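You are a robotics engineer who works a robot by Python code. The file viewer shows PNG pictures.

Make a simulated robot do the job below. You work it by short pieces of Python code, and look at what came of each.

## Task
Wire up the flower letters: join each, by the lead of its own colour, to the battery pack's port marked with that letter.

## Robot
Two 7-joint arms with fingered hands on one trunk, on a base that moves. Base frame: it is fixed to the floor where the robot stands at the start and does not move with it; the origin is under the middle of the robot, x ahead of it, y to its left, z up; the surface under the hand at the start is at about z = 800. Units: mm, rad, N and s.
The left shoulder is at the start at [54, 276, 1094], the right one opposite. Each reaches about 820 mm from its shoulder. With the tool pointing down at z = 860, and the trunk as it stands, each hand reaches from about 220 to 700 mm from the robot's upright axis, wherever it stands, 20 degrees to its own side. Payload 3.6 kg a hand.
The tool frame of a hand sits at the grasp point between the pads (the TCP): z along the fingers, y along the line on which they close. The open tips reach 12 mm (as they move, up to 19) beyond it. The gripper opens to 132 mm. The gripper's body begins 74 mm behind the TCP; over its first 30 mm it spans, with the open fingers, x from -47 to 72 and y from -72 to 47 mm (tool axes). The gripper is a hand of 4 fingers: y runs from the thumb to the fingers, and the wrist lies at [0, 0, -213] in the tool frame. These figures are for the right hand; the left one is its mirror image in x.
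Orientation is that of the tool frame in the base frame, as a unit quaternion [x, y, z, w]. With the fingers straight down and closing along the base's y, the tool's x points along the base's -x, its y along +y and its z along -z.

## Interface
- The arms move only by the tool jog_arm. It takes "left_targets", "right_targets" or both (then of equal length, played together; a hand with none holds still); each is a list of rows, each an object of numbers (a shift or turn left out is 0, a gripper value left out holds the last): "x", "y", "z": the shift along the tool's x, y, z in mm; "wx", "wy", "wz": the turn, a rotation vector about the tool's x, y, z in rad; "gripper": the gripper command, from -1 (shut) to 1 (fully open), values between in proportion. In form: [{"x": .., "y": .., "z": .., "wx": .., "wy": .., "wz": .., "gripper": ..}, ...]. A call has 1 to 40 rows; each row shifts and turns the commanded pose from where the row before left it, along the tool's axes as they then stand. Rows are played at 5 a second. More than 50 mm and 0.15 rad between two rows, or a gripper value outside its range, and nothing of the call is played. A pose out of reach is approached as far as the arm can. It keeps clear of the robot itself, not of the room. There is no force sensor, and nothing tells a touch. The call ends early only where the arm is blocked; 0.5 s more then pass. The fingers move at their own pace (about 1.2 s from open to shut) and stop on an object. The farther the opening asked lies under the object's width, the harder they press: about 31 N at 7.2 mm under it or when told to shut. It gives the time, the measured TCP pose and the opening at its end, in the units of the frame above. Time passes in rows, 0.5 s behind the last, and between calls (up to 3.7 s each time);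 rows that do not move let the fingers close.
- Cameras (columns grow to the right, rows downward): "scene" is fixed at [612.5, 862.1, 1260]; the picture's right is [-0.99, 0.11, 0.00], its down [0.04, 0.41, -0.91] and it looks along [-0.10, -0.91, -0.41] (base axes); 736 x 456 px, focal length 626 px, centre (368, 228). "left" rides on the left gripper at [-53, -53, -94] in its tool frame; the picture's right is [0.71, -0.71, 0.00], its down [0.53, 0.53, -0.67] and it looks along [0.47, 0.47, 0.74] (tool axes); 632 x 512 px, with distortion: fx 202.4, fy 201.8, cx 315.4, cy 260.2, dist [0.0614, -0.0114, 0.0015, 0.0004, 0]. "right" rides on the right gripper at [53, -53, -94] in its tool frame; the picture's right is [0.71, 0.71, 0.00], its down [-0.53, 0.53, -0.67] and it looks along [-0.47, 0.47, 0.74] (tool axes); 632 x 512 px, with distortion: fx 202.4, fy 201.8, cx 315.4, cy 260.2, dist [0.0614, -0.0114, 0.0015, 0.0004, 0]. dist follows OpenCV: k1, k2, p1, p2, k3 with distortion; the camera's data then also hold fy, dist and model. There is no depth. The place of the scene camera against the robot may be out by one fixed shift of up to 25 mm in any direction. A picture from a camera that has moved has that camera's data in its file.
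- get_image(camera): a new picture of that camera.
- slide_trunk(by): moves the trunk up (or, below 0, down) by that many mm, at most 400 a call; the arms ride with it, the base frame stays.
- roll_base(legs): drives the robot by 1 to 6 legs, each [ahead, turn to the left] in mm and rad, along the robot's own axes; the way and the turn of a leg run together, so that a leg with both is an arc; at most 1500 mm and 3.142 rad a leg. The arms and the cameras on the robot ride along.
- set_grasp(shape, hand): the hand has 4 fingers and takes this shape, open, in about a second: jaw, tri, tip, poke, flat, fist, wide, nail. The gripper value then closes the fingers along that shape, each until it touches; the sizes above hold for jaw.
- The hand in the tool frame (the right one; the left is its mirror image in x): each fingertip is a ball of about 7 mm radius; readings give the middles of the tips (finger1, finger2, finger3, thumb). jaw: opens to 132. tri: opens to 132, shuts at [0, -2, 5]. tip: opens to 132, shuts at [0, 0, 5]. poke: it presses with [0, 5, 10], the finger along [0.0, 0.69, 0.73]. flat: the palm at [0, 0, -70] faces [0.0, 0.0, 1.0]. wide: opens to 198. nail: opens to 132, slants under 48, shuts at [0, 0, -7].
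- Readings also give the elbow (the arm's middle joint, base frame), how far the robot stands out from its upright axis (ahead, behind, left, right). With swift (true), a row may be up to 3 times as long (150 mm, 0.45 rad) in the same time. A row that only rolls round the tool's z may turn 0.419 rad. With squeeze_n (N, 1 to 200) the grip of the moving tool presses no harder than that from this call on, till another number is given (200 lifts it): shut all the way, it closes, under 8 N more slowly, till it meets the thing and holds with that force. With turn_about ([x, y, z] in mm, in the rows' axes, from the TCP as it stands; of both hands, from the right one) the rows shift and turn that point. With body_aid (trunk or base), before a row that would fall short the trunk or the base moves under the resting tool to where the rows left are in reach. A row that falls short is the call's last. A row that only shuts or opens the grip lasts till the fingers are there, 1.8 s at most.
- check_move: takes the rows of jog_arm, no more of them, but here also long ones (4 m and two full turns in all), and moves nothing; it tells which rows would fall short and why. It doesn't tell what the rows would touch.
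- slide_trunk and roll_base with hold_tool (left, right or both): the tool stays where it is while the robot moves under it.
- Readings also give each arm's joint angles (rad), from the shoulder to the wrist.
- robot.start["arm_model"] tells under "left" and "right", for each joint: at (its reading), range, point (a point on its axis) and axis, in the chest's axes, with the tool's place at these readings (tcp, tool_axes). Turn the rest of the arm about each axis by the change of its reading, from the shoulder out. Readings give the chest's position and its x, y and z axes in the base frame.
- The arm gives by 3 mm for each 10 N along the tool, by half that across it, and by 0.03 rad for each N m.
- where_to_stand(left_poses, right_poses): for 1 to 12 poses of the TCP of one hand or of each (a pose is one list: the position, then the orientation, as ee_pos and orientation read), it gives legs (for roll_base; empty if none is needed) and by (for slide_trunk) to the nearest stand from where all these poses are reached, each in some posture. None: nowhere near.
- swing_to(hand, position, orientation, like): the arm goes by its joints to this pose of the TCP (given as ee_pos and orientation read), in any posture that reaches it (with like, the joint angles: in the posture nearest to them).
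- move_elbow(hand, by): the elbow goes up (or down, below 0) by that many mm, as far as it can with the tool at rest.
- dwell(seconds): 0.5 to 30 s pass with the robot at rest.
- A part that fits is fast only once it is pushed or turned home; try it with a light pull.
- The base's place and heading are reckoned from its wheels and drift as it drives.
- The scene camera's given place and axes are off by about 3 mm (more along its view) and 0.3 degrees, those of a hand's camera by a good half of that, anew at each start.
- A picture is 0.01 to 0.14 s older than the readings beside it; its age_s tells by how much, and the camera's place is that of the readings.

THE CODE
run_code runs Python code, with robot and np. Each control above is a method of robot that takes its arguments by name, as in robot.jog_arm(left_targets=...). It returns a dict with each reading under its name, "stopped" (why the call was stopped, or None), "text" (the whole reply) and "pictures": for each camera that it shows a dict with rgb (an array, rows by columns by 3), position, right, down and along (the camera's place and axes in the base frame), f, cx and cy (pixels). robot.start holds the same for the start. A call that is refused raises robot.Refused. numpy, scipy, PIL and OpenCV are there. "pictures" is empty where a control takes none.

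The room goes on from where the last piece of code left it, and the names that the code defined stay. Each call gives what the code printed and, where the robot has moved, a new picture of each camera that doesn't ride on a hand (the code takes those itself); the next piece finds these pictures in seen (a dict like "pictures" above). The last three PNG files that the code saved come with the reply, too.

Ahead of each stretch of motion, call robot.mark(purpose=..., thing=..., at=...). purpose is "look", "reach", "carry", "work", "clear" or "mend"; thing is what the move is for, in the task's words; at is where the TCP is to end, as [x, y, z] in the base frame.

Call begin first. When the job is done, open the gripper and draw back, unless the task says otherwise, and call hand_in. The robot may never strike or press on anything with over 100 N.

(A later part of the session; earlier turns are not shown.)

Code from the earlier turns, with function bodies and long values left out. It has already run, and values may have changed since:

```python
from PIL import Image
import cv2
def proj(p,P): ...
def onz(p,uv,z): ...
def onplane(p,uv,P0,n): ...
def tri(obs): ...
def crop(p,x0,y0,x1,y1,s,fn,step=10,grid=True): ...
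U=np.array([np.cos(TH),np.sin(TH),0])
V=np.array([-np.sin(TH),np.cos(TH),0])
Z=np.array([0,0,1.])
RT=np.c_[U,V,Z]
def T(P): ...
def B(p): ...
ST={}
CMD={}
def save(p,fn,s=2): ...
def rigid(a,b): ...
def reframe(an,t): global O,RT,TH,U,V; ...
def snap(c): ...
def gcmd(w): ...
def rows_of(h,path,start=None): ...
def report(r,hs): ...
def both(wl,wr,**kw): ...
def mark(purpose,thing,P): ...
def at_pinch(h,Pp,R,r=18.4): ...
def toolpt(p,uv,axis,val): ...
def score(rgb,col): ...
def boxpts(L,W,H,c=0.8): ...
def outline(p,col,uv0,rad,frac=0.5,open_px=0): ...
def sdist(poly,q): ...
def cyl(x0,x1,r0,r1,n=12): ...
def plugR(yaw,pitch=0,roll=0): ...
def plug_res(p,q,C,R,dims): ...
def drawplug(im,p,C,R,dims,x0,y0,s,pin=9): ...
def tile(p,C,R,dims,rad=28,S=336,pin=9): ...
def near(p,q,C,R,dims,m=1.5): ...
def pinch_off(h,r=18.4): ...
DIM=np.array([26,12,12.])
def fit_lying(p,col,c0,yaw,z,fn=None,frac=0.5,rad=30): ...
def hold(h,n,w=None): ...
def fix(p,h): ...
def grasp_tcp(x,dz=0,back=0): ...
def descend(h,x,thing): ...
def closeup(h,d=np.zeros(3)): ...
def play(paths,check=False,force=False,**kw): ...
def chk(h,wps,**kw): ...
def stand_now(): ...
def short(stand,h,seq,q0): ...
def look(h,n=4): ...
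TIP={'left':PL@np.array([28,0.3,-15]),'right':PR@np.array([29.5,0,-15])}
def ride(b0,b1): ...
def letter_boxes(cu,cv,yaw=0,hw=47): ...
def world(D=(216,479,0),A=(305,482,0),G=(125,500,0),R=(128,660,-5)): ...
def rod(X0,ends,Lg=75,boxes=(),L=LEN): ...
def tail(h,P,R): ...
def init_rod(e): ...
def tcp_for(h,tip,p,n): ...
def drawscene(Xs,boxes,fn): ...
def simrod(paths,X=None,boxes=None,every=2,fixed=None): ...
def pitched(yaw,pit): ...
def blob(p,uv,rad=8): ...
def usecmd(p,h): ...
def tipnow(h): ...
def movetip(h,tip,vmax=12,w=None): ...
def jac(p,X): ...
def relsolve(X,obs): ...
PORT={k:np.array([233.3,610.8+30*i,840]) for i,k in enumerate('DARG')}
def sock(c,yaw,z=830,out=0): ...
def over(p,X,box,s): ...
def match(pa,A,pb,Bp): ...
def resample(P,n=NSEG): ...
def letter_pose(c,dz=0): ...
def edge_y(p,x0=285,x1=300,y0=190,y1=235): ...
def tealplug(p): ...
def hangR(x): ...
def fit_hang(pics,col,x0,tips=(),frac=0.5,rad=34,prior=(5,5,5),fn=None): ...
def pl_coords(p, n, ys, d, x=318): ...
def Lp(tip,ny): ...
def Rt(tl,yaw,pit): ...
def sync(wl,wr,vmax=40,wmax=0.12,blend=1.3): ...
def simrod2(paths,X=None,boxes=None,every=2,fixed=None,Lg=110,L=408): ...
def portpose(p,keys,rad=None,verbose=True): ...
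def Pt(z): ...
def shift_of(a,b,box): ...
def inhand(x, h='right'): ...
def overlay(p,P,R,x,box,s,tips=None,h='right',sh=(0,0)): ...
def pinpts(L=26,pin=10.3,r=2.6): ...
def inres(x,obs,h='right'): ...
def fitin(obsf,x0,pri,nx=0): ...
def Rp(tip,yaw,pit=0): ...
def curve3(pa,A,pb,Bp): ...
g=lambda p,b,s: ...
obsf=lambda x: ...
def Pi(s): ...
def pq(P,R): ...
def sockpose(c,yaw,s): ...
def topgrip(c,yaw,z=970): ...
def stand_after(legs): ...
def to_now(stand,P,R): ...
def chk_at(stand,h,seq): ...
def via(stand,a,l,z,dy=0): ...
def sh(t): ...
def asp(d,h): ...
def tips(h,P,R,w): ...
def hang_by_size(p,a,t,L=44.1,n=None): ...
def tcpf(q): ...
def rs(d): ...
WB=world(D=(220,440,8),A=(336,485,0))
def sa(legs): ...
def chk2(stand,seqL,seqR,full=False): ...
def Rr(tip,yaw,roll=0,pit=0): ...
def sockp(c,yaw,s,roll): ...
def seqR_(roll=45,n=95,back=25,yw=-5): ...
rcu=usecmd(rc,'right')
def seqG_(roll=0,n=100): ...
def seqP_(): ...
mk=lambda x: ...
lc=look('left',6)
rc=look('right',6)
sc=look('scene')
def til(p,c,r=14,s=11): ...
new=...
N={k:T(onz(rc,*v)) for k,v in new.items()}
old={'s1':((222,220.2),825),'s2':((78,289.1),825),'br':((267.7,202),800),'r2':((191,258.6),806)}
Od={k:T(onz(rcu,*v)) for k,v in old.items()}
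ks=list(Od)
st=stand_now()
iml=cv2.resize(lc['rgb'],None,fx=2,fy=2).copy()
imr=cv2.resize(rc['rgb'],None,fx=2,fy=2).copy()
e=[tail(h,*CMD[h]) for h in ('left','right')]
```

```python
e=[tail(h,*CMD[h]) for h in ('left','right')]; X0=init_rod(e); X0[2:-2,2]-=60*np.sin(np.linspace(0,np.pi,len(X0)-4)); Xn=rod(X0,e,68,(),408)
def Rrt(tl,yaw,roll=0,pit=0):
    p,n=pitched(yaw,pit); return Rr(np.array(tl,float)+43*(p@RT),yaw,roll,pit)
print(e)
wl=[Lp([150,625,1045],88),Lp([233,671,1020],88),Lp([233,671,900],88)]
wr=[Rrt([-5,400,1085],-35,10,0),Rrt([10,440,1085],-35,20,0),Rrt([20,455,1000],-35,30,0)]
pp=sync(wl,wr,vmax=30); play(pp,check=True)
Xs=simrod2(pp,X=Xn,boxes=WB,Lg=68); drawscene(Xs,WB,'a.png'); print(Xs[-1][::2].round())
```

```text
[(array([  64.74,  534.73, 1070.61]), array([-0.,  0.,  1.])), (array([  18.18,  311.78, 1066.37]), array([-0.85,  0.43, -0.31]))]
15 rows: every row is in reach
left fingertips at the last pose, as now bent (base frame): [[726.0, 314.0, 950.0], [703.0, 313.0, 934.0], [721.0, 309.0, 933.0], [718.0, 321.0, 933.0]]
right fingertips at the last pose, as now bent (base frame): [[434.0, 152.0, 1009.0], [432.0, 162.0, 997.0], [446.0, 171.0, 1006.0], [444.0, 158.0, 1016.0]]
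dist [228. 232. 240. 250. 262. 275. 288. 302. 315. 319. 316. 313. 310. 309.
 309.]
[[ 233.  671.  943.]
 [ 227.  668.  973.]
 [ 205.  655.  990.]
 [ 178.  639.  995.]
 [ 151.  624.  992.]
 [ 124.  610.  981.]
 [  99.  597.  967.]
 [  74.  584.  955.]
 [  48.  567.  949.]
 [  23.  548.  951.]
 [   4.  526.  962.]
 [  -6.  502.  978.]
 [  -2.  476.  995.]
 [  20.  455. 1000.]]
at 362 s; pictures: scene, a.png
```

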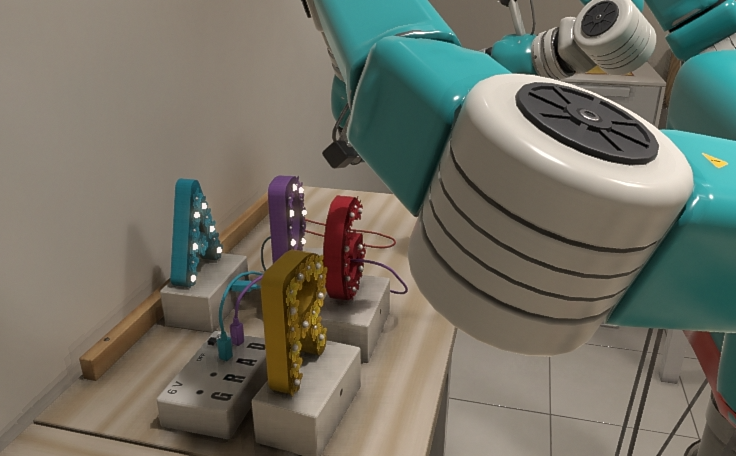

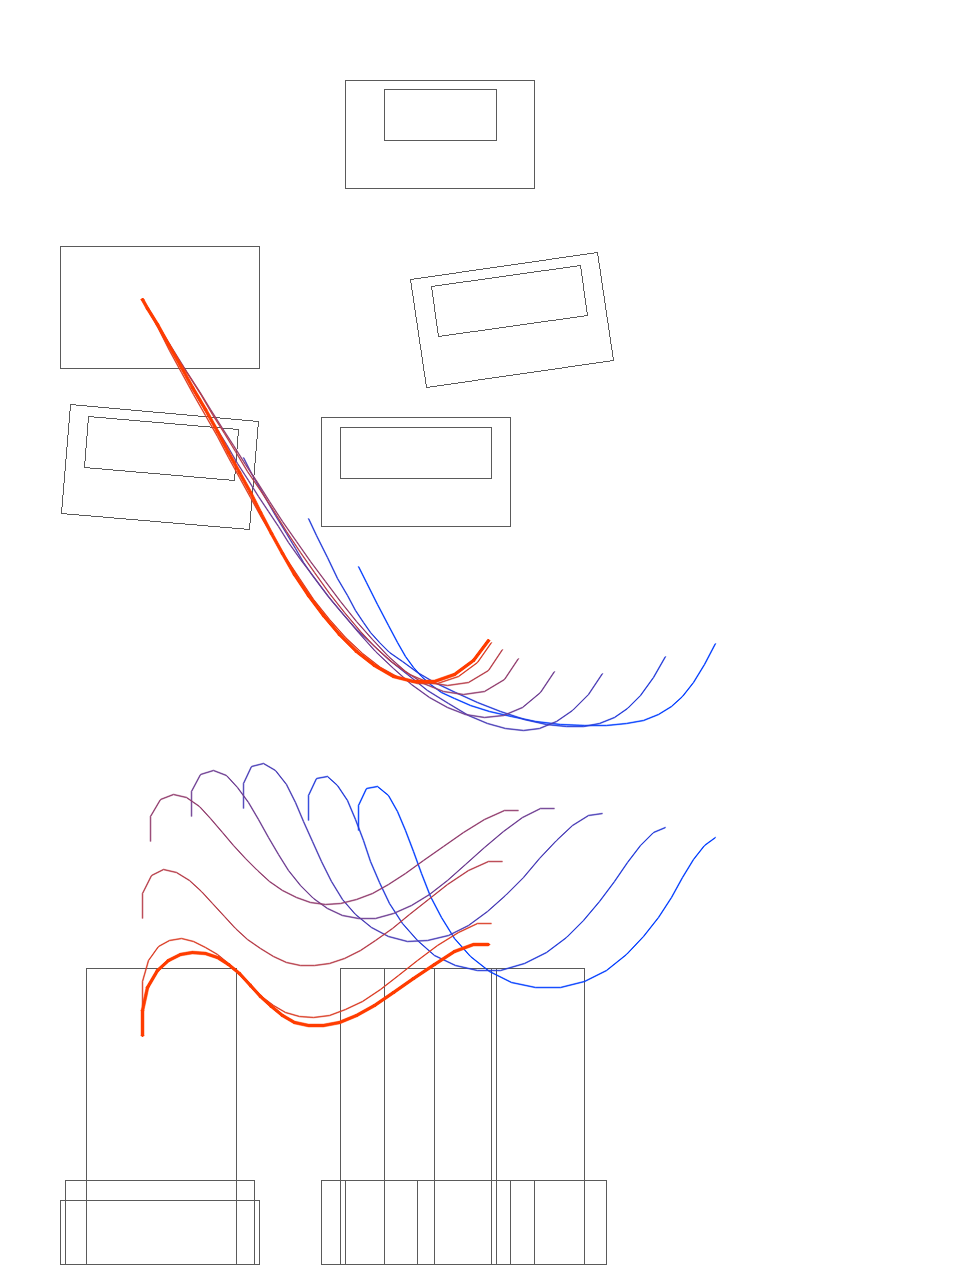

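```python
wl=[Lp([150,605,1040],88),Lp([228,640,1015],88),Lp([233,660,950],88),Lp([233,671,880],88)]
wr=[Rrt([25,350,1080],-35,10,0),Rrt([55,385,1075],-40,15,0),Rrt([55,405,1020],-40,20,0),Rrt([50,425,965],-40,25,0)]
pp=sync(wl,wr,vmax=30); play(pp,check=True)
Xs=simrod2(pp,X=Xn,boxes=WB,Lg=68); drawscene(Xs,WB,'a.png'); print(Xs[-1][::2].round())
```

```text
14 rows: every row is in reach
left fingertips at the last pose, as now bent (base frame): [[726.0, 314.0, 930.0], [703.0, 313.0, 914.0], [721.0, 309.0, 913.0], [718.0, 321.0, 913.0]]
right fingertips at the last pose, as now bent (base frame): [[449.0, 113.0, 976.0], [448.0, 124.0, 963.0], [462.0, 132.0, 971.0], [461.0, 120.0, 982.0]]
dist [229. 237. 251. 267. 282. 291. 300. 307. 310. 311. 311. 310. 310. 309.]
[[233. 671. 923.]
 [225. 665. 950.]
 [200. 646. 952.]
 [177. 629. 939.]
 [157. 613. 921.]
 [136. 597. 905.]
 [113. 578. 892.]
 [ 90. 558. 887.]
 [ 67. 537. 890.]
 [ 47. 515. 901.]
 [ 33. 493. 919.]
 [ 26. 471. 940.]
 [ 30. 447. 959.]
 [ 50. 425. 965.]]
at 362 s; pictures: scene, a.png
```

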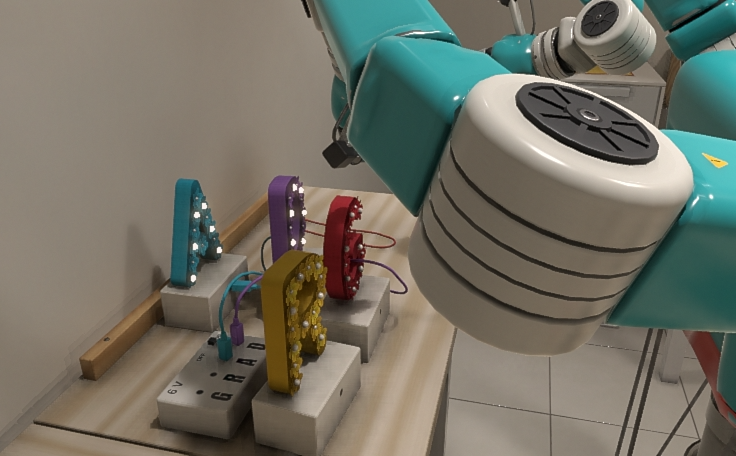

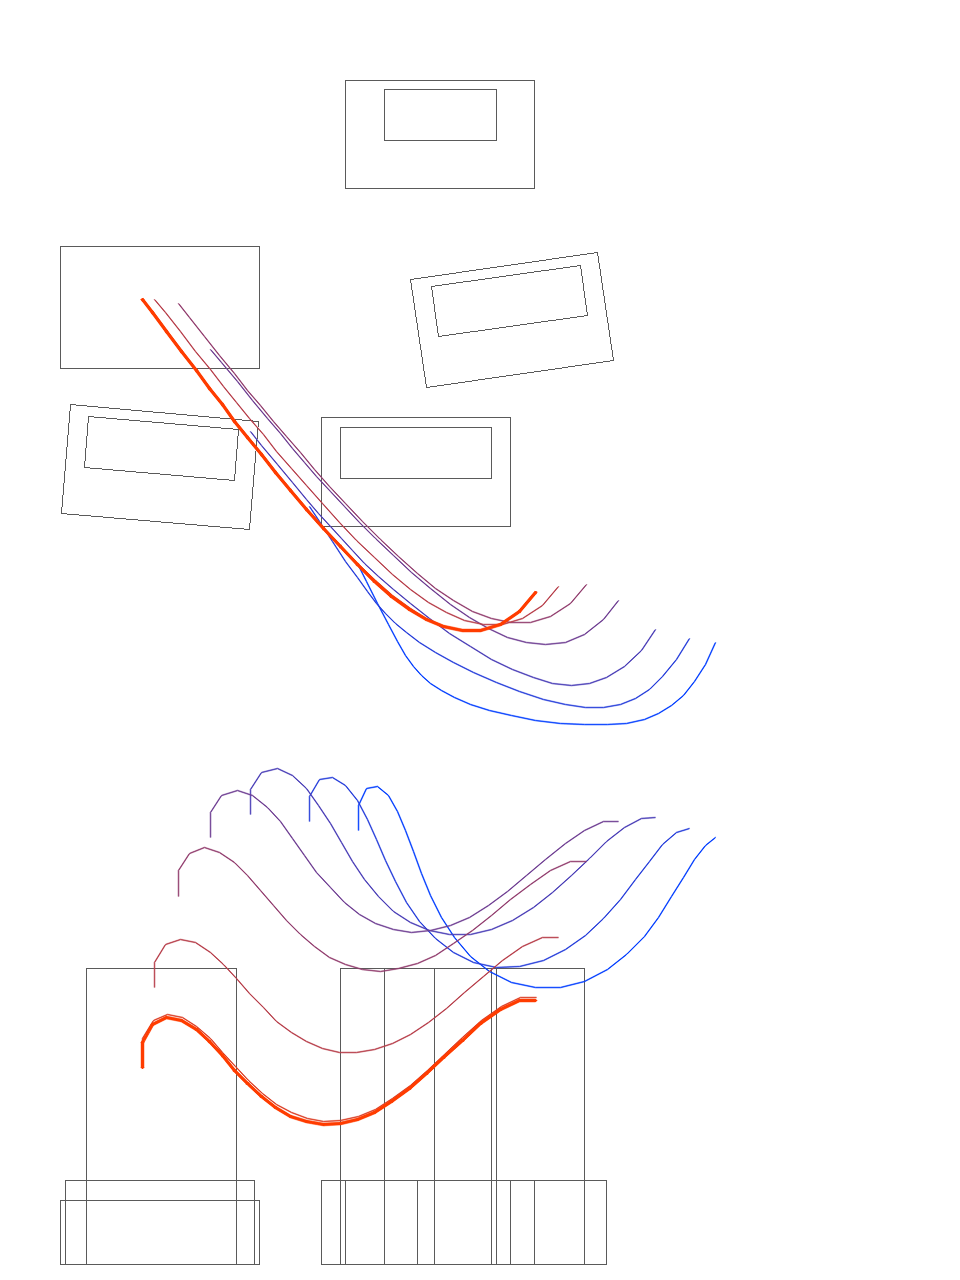

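```python
pp=sync(wl[:2]+[Lp([232,648,990],88)],wr[:2]+[Rrt([55,393,1055],-40,17,0)],vmax=28)
mark('carry','yellow lead to port R',pp['left'][-1][0])
r=play(pp)
```

```text
left tcp [ 232.95  665.2  1019.9 ] err [0.13 2.22 0.3 ] rot [ 0.  0. -1.] gap 18.2 q [ 1.65  0.72 -1.09  0.73 -1.09  1.62  1.15] el [ -42.  842. 1135.]
right tcp [  64.6   380.69 1067.1 ] err [-0.12  1.   -0.81] rot [-4.  4. -2.] gap 6.1 q [ 2.43  0.64 -1.77  2.04  1.53 -1.57 -1.3 ] el [-103.  195. 1327.]
at 365 s; pictures: scene
```

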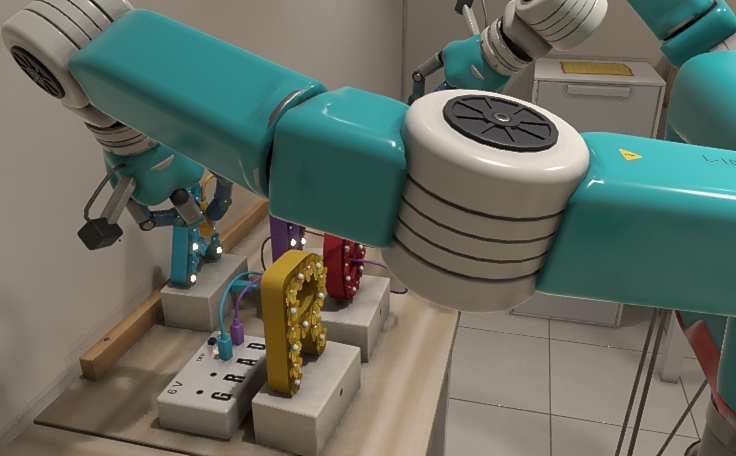

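```python
lc=look('left',4); rc=look('right',4); sc=look('scene'); save(lc,'l.png'); save(rc,'r.png'); save(sc,'s.png')
```

```text
at 365 s; pictures: l.png, r.png, s.png
```

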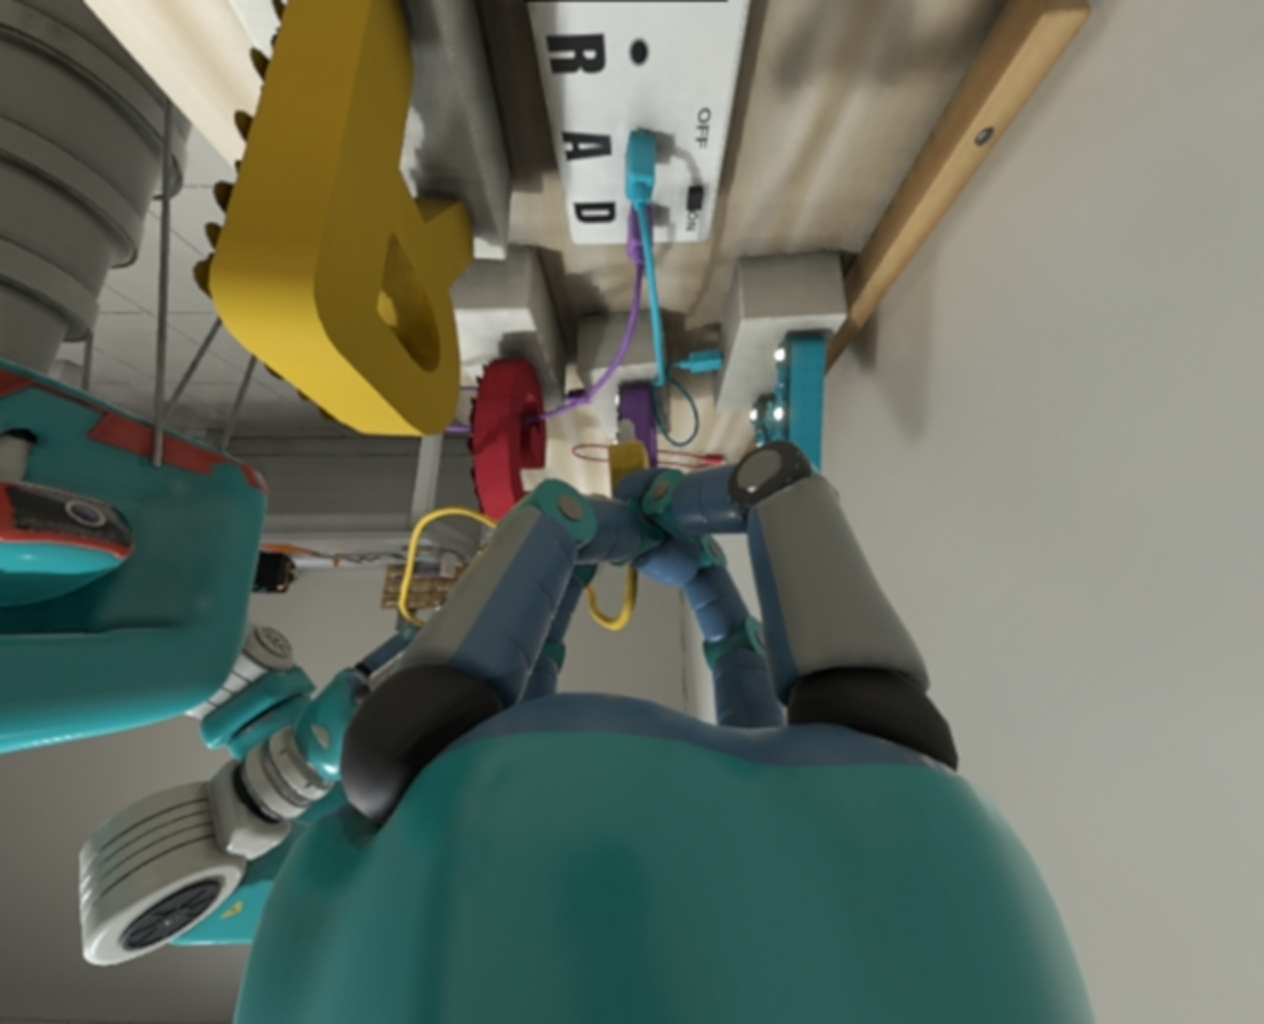

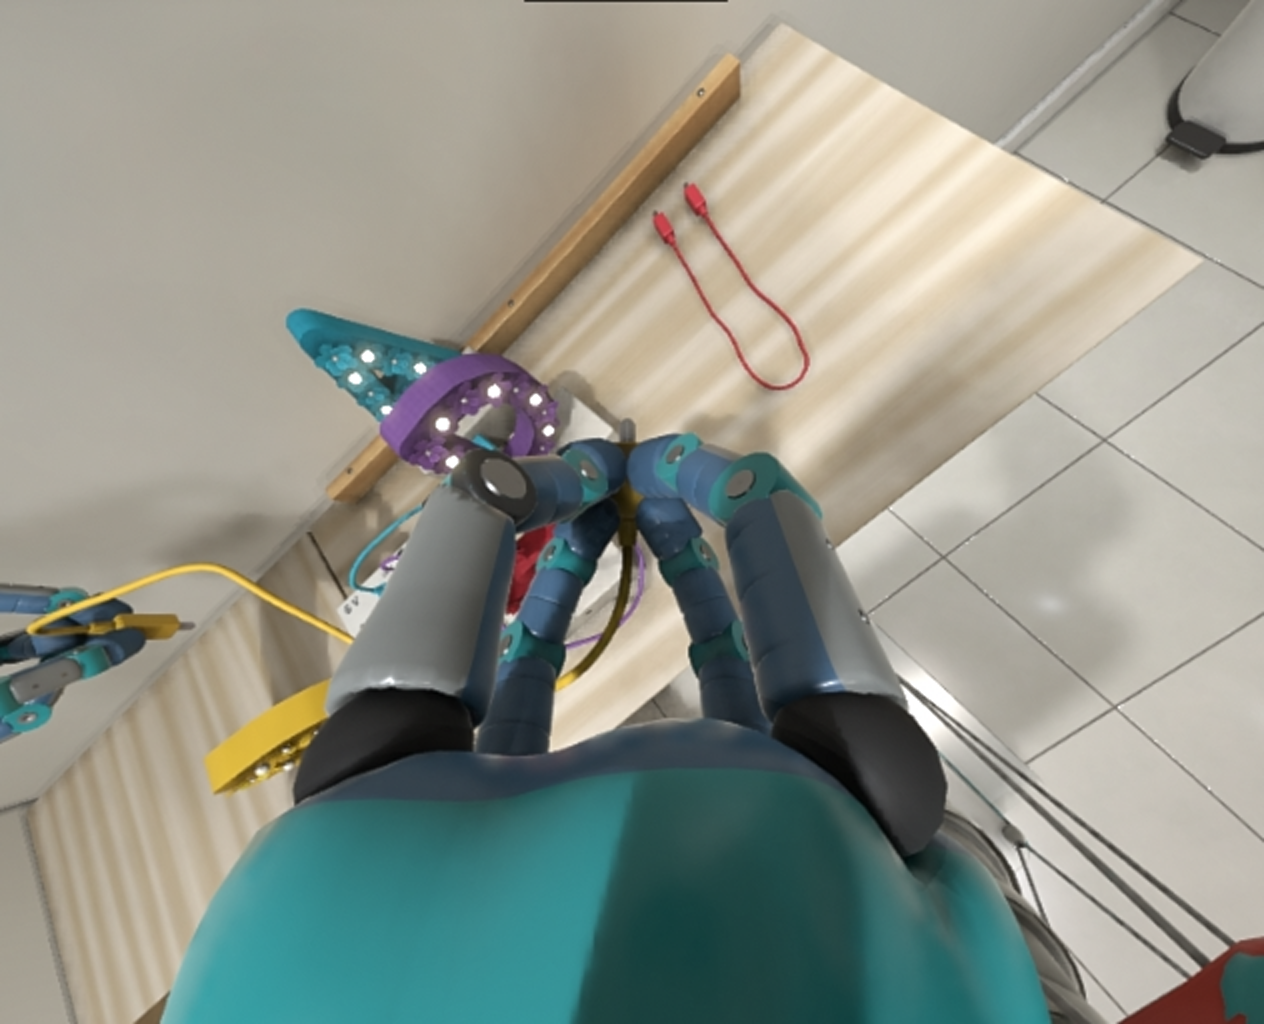

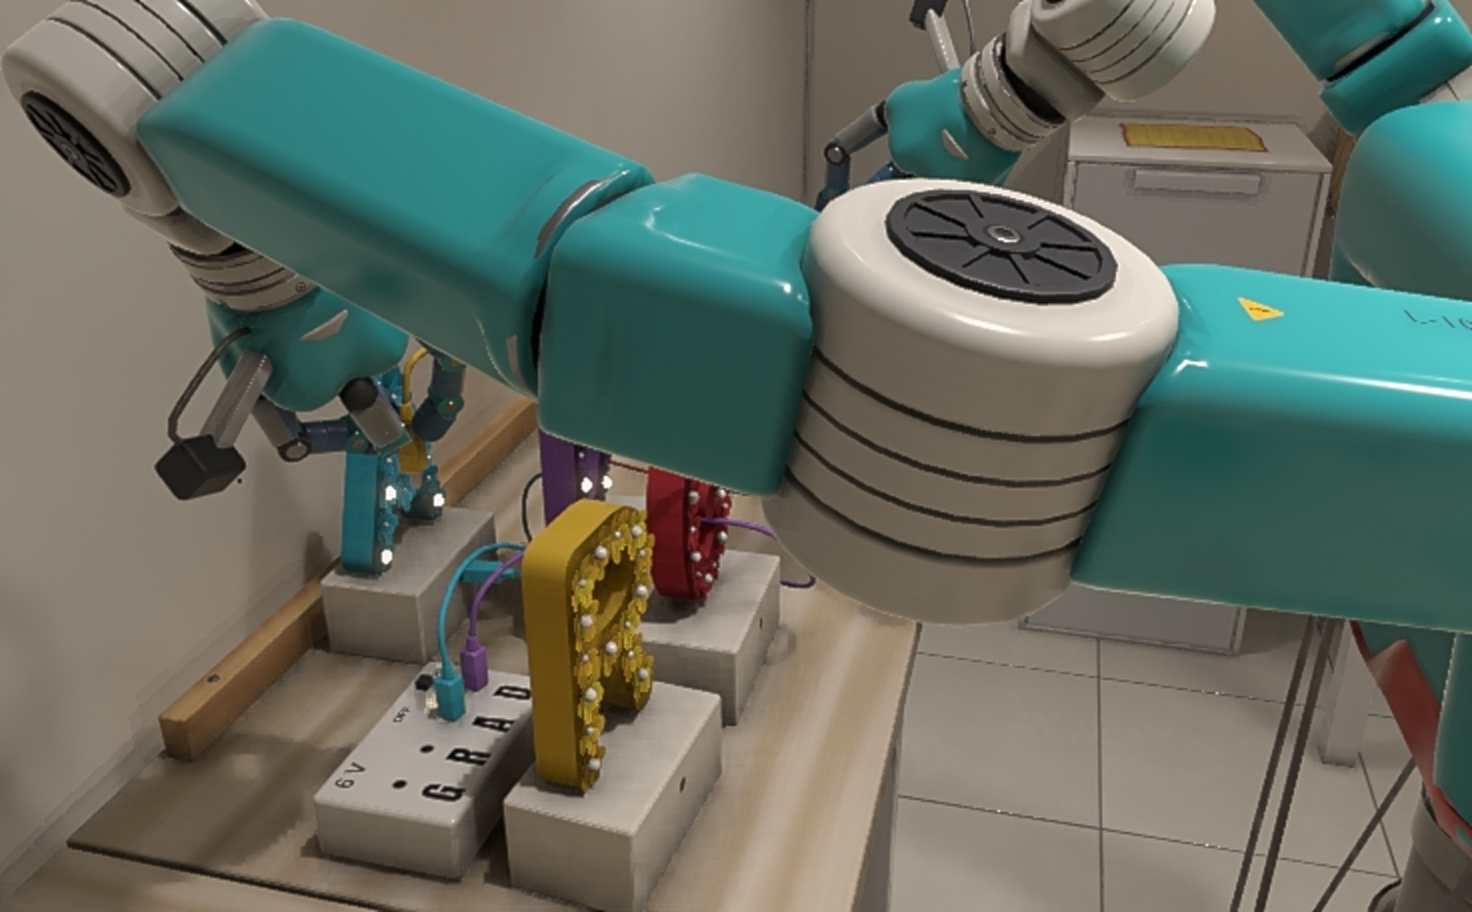

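```python
Lpx=np.array([(316,285),(314,305),(307,314),(299,308),(294,293),(247,262),(237,257),(225,255.5),(213,259),(207,268),(203,285),(201,300),(204,310)])
Rpx=np.array([(40,314),(15,315),(30,306),(60,295),(90,286),(105,284),(120,289),(150,306),(176,320),(280,343),(297,330),(310,305),(314,280)])
def densify(p,px,n=12):
    o=[]
    for a,b in zip(px[:-1],px[1:]):
        if np.linalg.norm(a-b)<45: o+=list(np.linspace(a,b,n))
    return np.array(o)
Ld=densify(lc,Lpx)
for uv in Rpx:
    best=[]
    for q in Ld:
        X,e=tri([(rc,uv),(lc,q)]); best.append((np.abs(e).sum(),T(X).round(),q.round()))
    best.sort(key=lambda b:b[0]); print(uv,best[0])
crop(lc,180,200,340,330,7,'a.png')
```

```text
[ 40 314] (np.float64(0.30000000000000004), array([ 216.,  635., 1047.]), array([296., 298.]))
[ 15 315] (np.float64(0.0), array([ 227.,  647., 1056.]), array([309., 312.]))
[ 30 306] (np.float64(0.30000000000000004), array([ 221.,  626., 1056.]), array([303., 311.]))
[ 60 295] (np.float64(0.2), array([ 213.,  602., 1048.]), array([297., 303.]))
[ 90 286] (np.float64(0.0), array([ 208.,  581., 1038.]), array([294., 293.]))
[105 284] (np.float64(9.1), array([ 204.,  571., 1035.]), array([294., 293.]))
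[120 289] (np.float64(25.7), array([ 198.,  566., 1031.]), array([294., 293.]))
[150 306] (np.float64(14.799999999999999), array([ 161.,  570., 1005.]), array([247., 262.]))
[176 320] (np.float64(0.0), array([139., 560., 994.]), array([237., 257.]))
[280 343] (np.float64(0.6000000000000001), array([  40.,  450., 1034.]), array([201., 300.]))
[297 330] (np.float64(0.1), array([ 42., 452., 992.]), array([206., 274.]))
[310 305] (np.float64(0.6000000000000001), array([ 56., 438., 958.]), array([221., 257.]))
[314 280] (np.float64(0.6000000000000001), array([ 76., 417., 953.]), array([237., 257.]))
at 365 s; pictures: a.png
```

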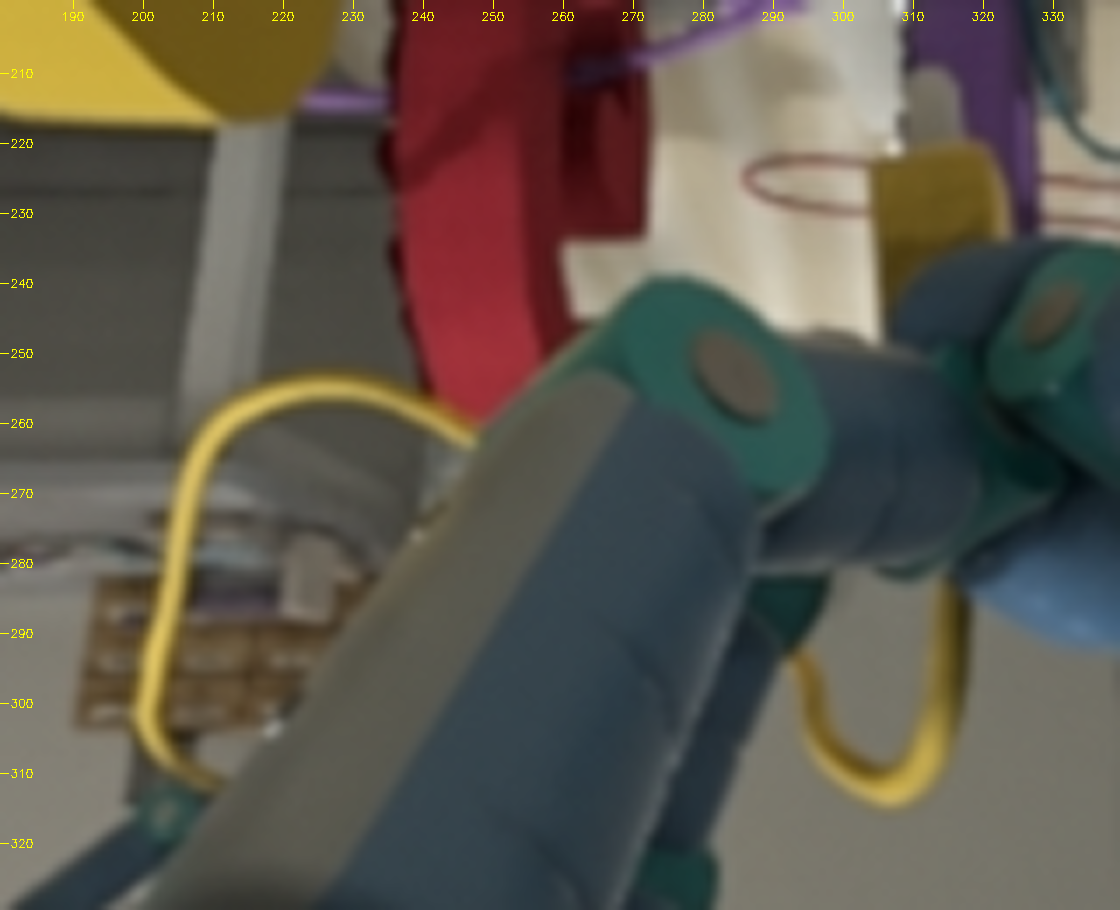

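```python
wl=[Lp([233,666,950],88),Lp([233.3,671,872],88)]
wr=[Rrt([50,415,1025],-38,22,0),Rrt([42,448,975],-35,28,0)]
pp=sync(wl,wr,vmax=24)
mark('carry','yellow lead to port R',pp['left'][-1][0])
r=play(pp)
```

```text
left tcp [235.64 687.19 902.6 ] err [1.52 1.21 1.  ] rot [ 0.  2. -2.] gap 18.2 q [ 1.44  0.73 -1.11  0.8  -1.13  1.46  1.04] el [ -47.  862. 1073.]
right tcp [ 51.37 433.82 986.5 ] err [-0.1   0.18 -0.42] rot [-5.  2. -0.] gap 6.1 q [ 2.32  0.44 -1.8   2.12  1.27 -1.51 -0.89] el [ -76.  250. 1289.]
at 367 s; pictures: scene
```

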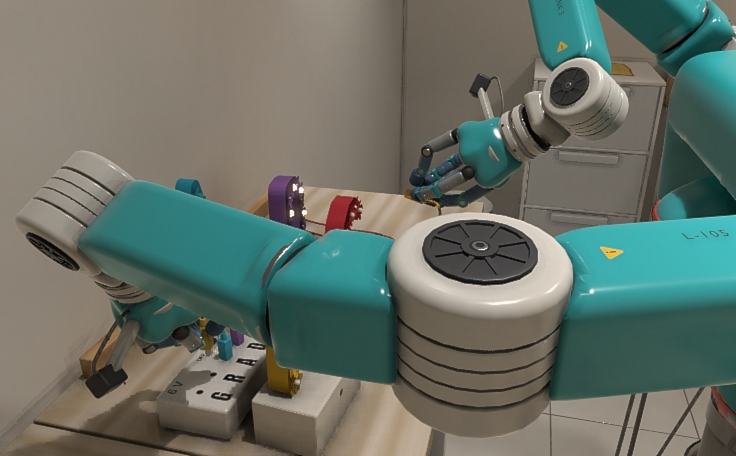

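```python
lc=look('left',6); rc=look('right',4); sc=look('scene'); save(lc,'l.png'); save(rc,'r.png'); save(sc,'s.png')
```

```text
at 367 s; pictures: l.png, r.png, s.png
```

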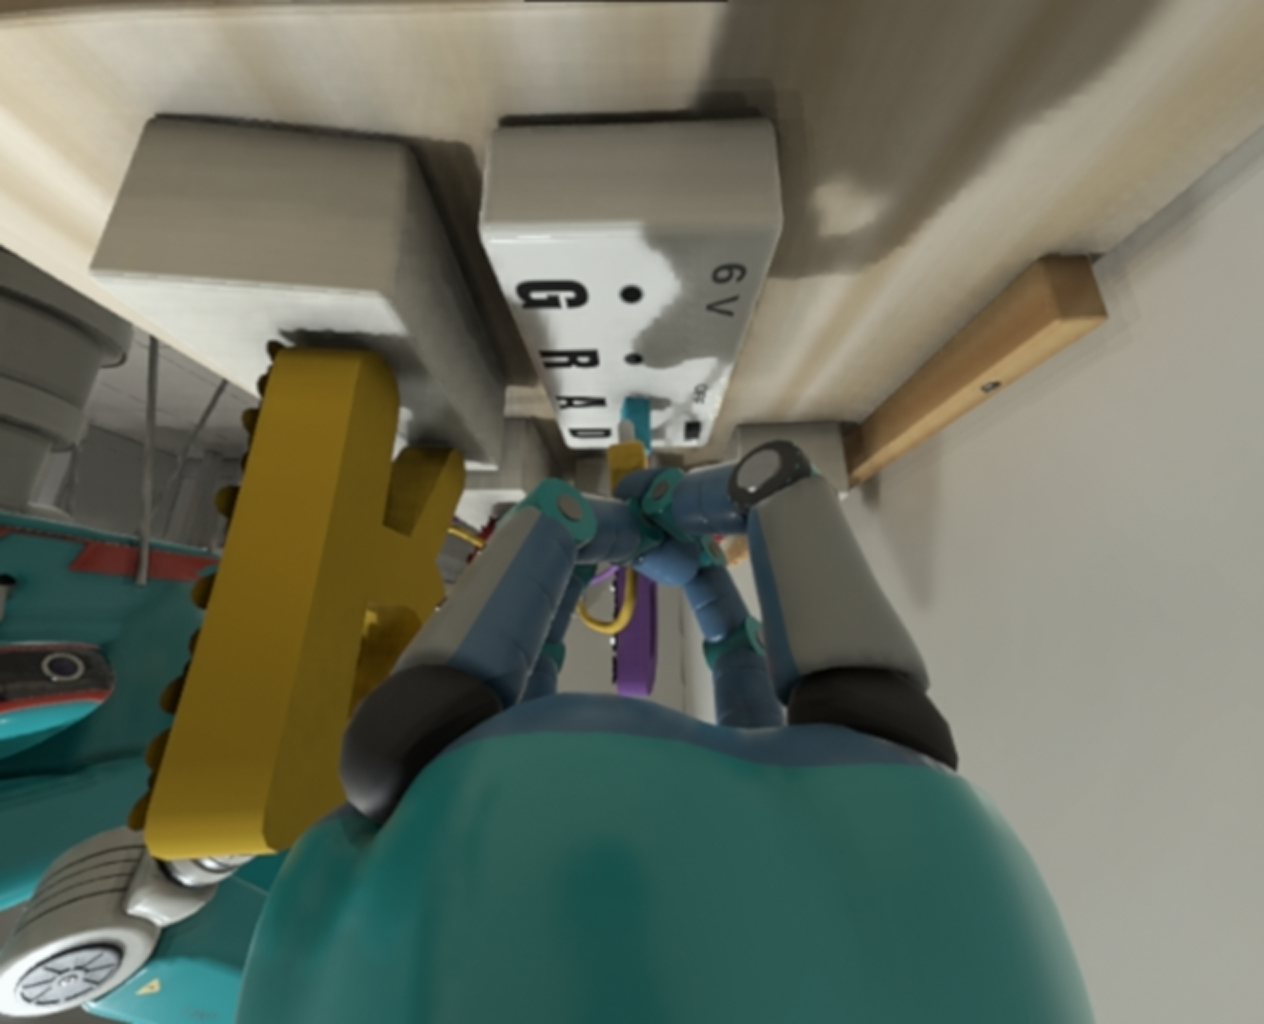

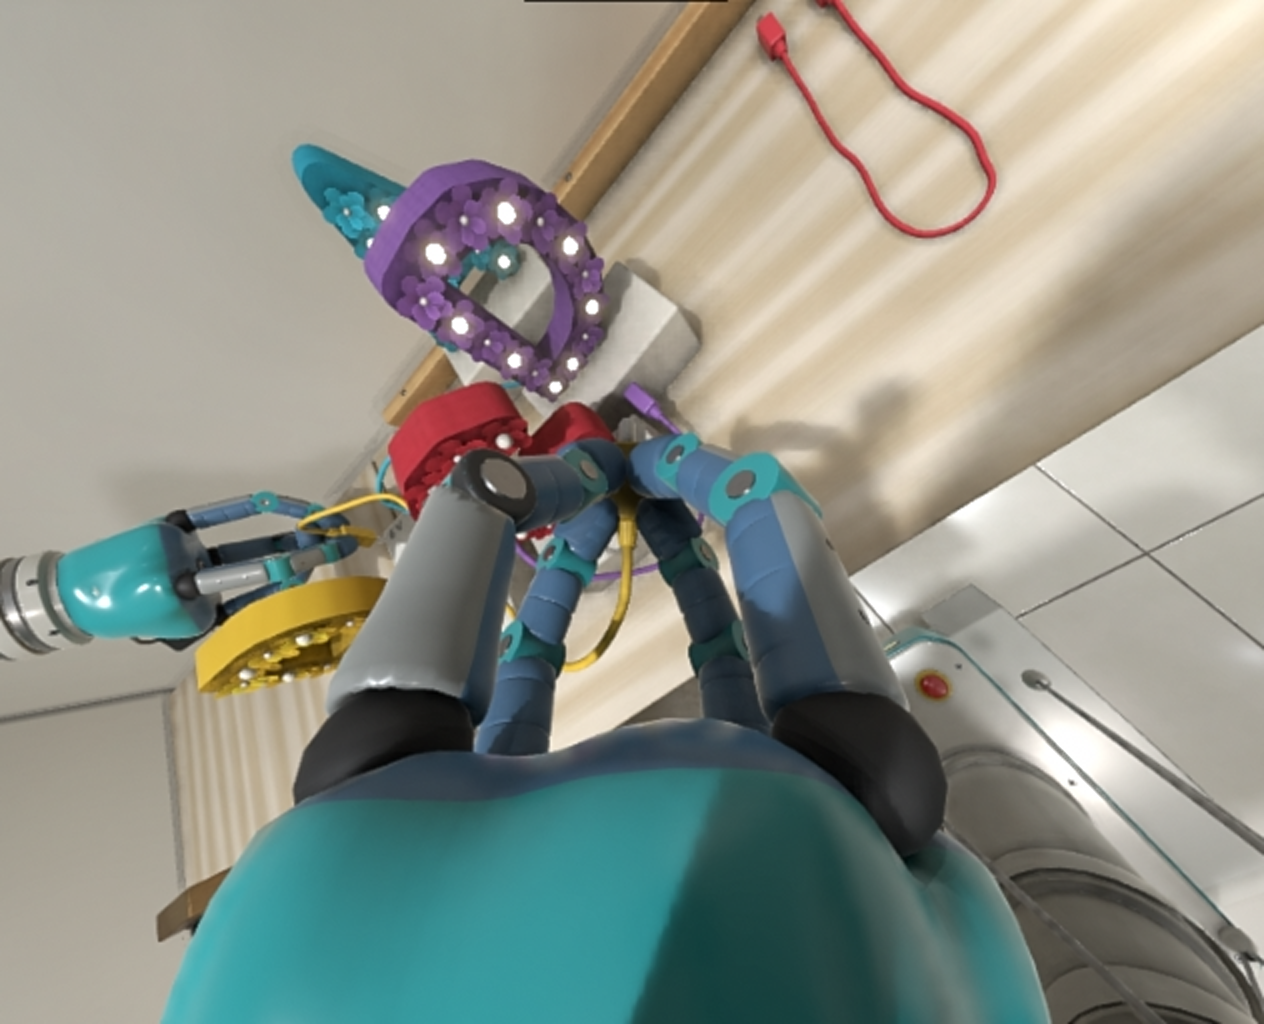

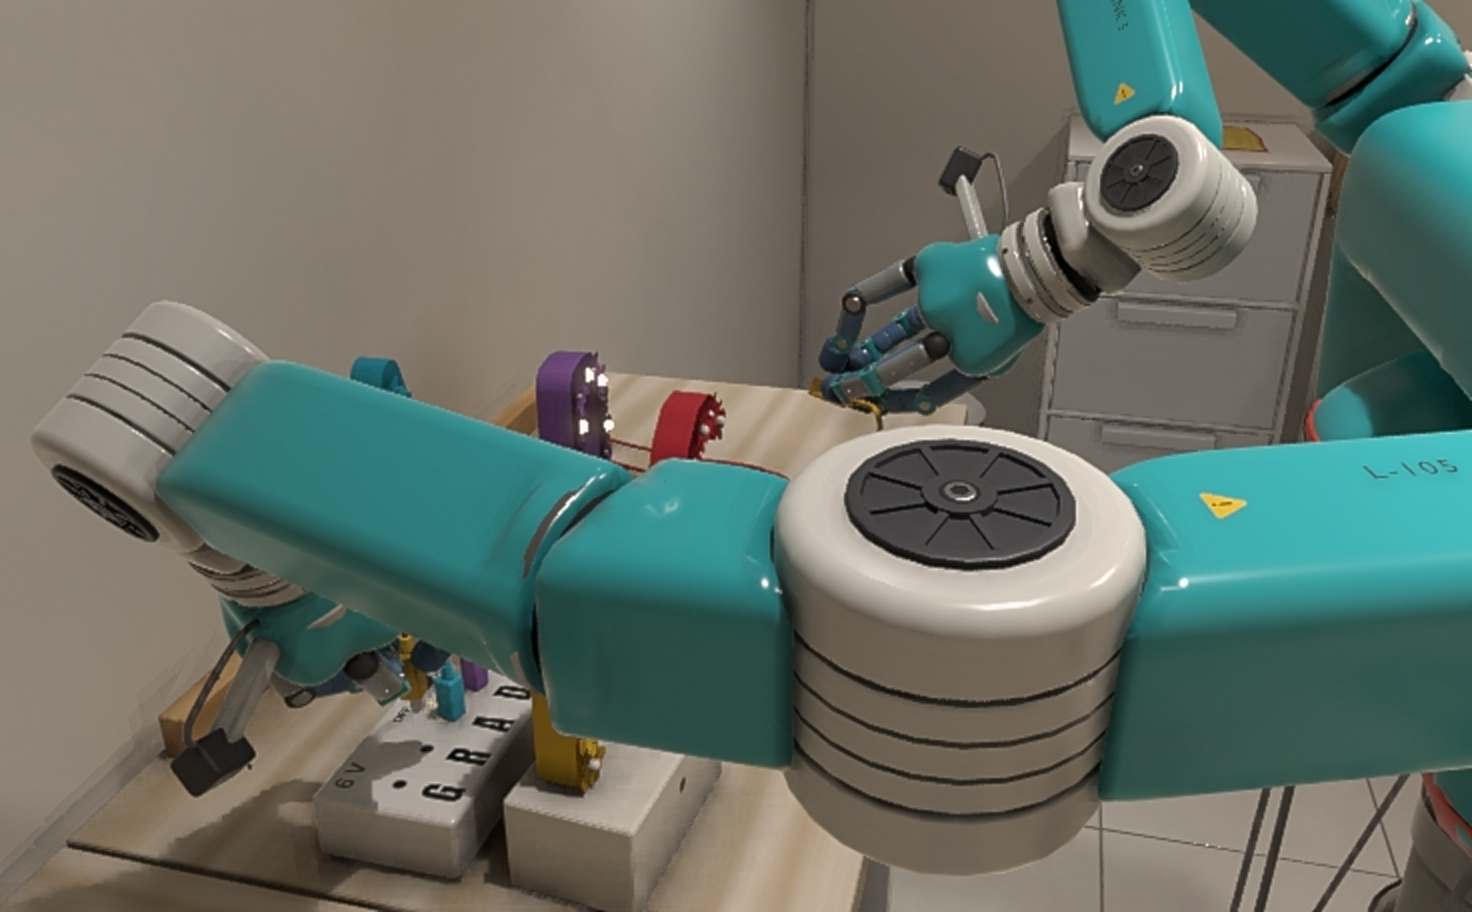

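```python
lc=look('left',8); rc=look('right',8); sc=look('scene',10)
a=crop(lc,290,135,345,245,8,'x.png',5); b=crop(sc,185,310,235,398,10,'x.png',5); c=crop(rc,160,240,215,295,16,'x.png',5)
Image.fromarray(np.hstack([a,b,c])).save('a.png')
q=portpose(lc,['G','R'])
print(T(lc['tcp'][0]),T(CMD['left'][0]))
for k in 'GR': print(k,proj(sc,B(PORT[k])),blob(sc,proj(sc,B(PORT[k]))[0],7))
```

```text
[('G', array([315.2, 146.7]), array([10.88,  8.5 ])), ('R', array([317.1, 178.9]), array([7.62, 4.12]))]
shift [ 0.7  4.9 -0.3 -0.2  0.  -4.2] res [ 0.12 -0.01 -0.15  0.01] sd [0.54 0.79 1.17 4.   4.   3.09]
[234.77 684.63 902.12] [234.12 685.98 901.6 ]
G [[197.14 392.66]] (array([199.35, 391.68]), array([6.5 , 3.88]))
R [[211.14 374.86]] (array([212.65, 374.1 ]), array([5.88, 3.  ]))
at 367 s; pictures: x.png, a.png
```

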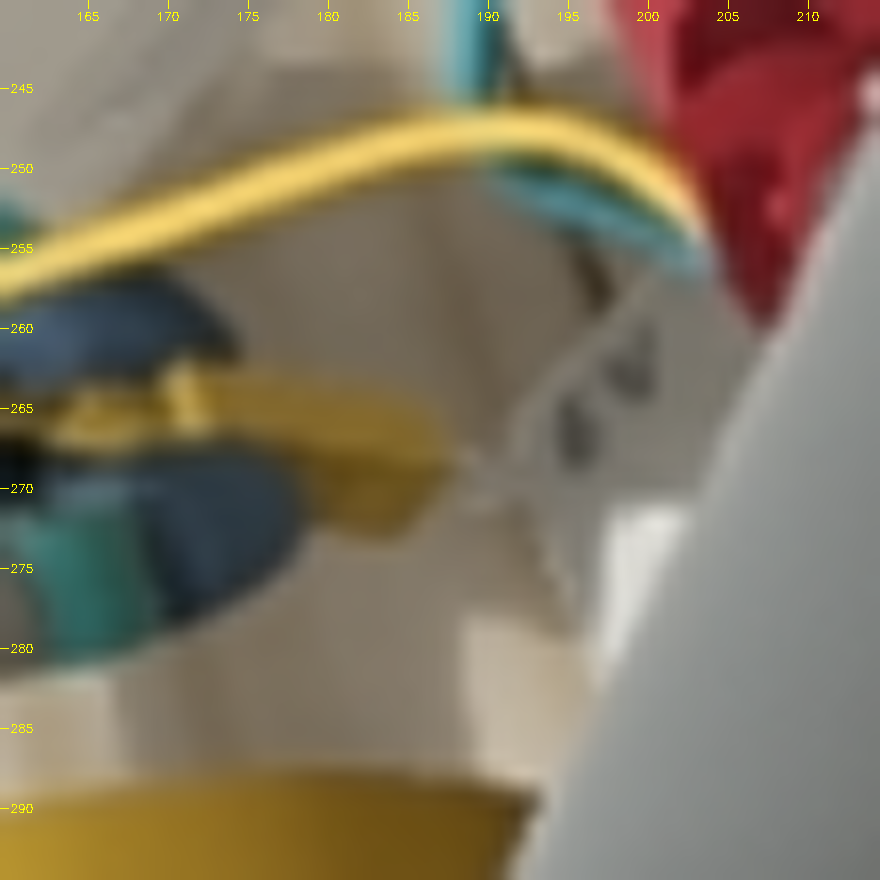

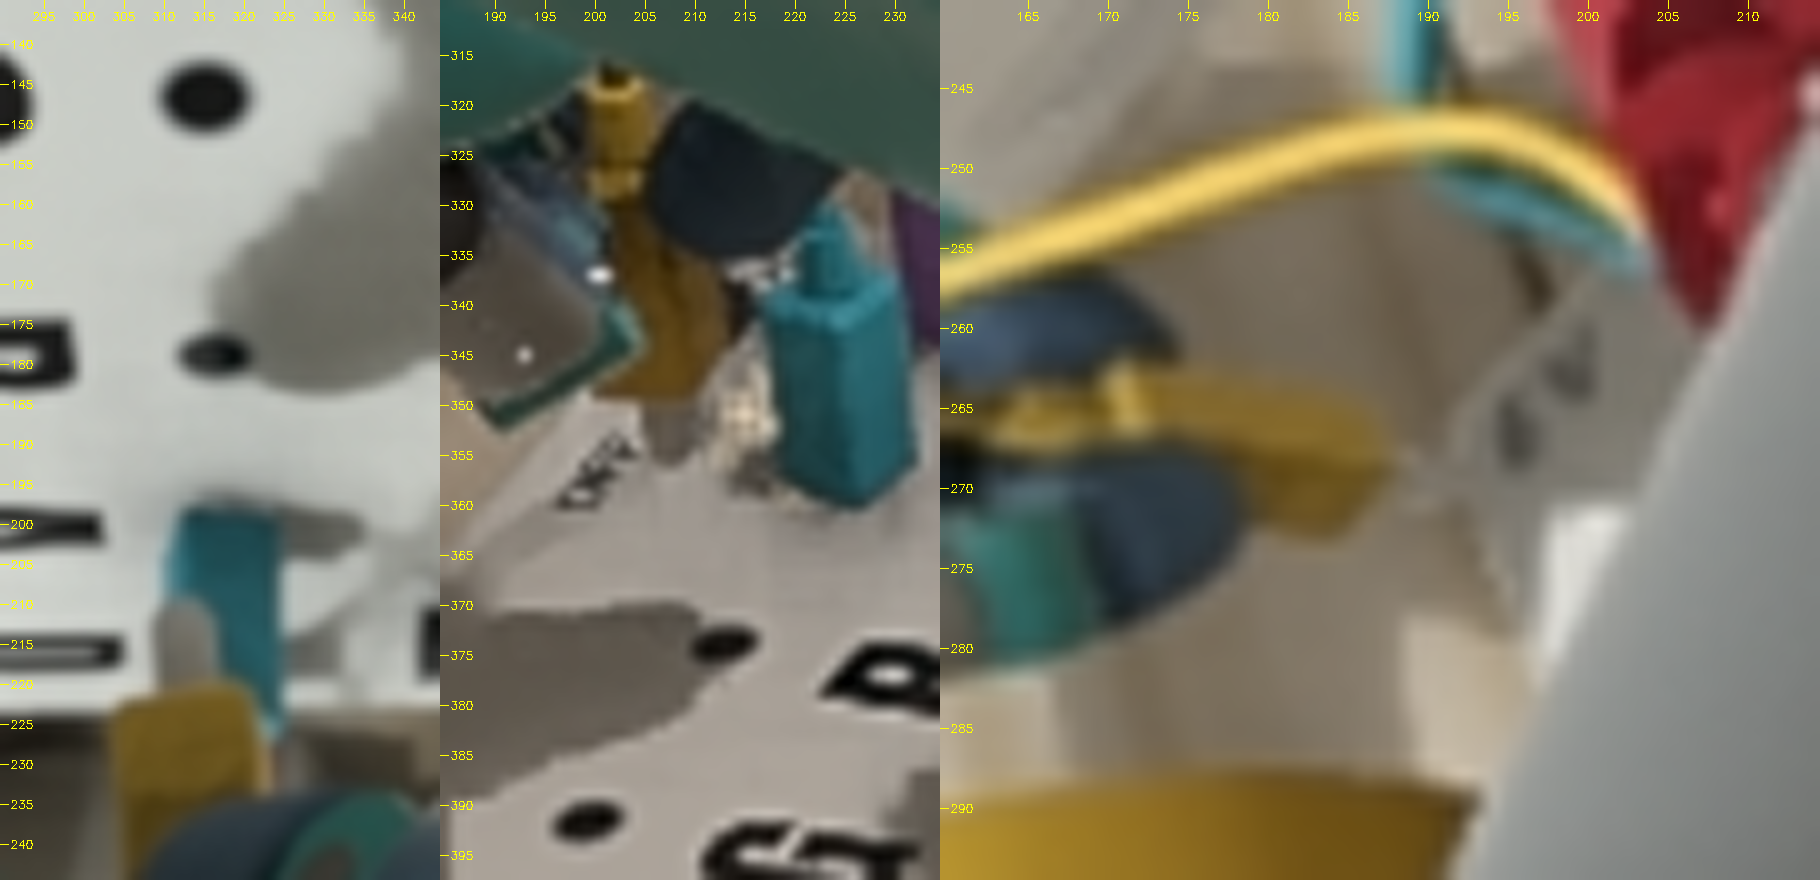

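```python
sh=np.array([1.55,-0.8])
Xa,e=tri([(q,(312.8,209.3)),(sc,np.array([207.7,355.8])-sh)]); print('apex',T(Xa),e)
print('scene tail', [T(onplane(sc,np.array([202,318.3])-sh,B([u,0,0]),U)).round(1) for u in (231,233,235)])
print('right front',[T(onplane(rc,(186.3,269.3),B([u,0,0]),U)).round(1) for u in (231,233,235)])
print('right tail',[T(onplane(rc,(162,265.7),B([u,0,0]),U)).round(1) for u in (231,233,235)])
P,R=CMD['left']; Pc=q['position']-lc['position']+lc['tcp'][0]
print('nominal tip',T(Pc+lc['tcp'][1]@TIP['left']))
for v in (668,671,674,677,680): print(v,T(onplane(q,(312.8,209.3),B([0,v,0]),V)).round(1),T(onplane(q,(313,221.2),B([0,v+6,0]),V)).round(1))
x0=np.zeros(6); 
def ovl(p,C,Rw,box,s,sh=(0,0)):
    x0,y0,x1,y1=box; im=crop(p,x0,y0,x1,y1,s,'x.png',5); drawplug(im,p,C,Rw,DIM,x0-sh[0],y0-sh[1],s,10.3); return im
Rw=hangR([0,0,0,0,0,95]); C=Xa+Z*23.3
Image.fromarray(np.hstack([ovl(q,C,Rw,(290,195,345,250),14),ovl(sc,C,Rw,(180,310,235,365),14,sh),ovl(rc,C,Rw,(155,240,200,295),14)])).save('a.png')
```

```text
apex [230.75 679.99 870.42] [array([-0.1, -0.3]), array([-0. , -0.3])]
scene tail [array([231. , 681.3, 915.8]), array([233. , 678.1, 913.5]), array([235. , 674.9, 911.3])]
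right front [array([231. , 677.7, 882.1]), array([233. , 680.1, 880.3]), array([235. , 682.6, 878.5])]
right tail [array([231. , 672.8, 919.9]), array([233. , 675.2, 918.4]), array([235. , 677.5, 916.9])]
nominal tip [234.63 674.59 872.19]
668 [230.1 668.  863.9] [230.7 674.  876.6]
671 [230.3 671.  865.6] [230.8 677.  878. ]
674 [230.5 674.  867.3] [231.  680.  879.5]
677 [230.7 677.  869. ] [231.2 683.  881. ]
680 [230.8 680.  870.7] [231.3 686.  882.5]
at 367 s; pictures: x.png
```

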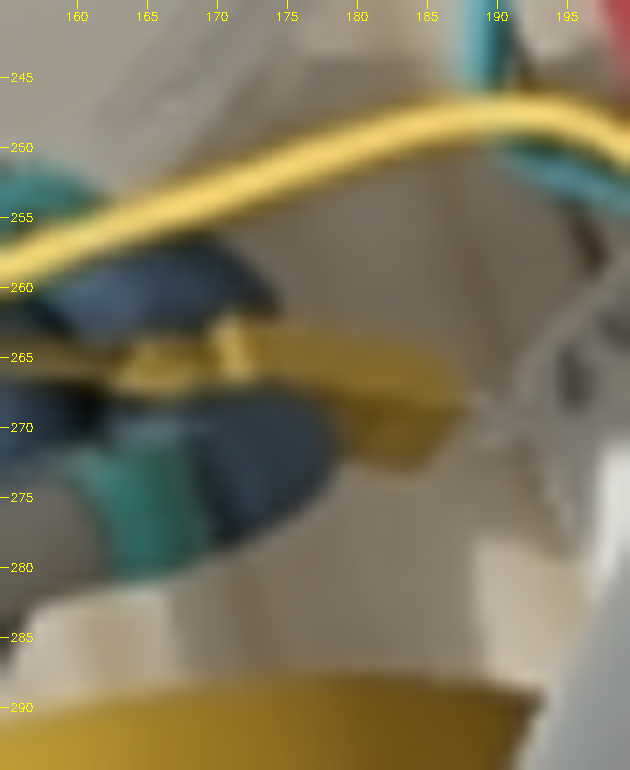

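```python
Rw=hangR([0,0,0,1.5,3,95]); C=Xa-Rw[:,0]*23.3; print(Rw[:,0]@RT)
im=np.hstack([ovl(q,C,Rw,(290,195,345,250),12),ovl(sc,C,Rw,(180,310,235,365),12,sh),ovl(rc,C,Rw,(155,240,200,295),12,(0,1))])
Image.fromarray(im).save('b.png')
```

```text
[-0.03  0.05 -1.  ]
at 367 s; pictures: x.png, b.png
```

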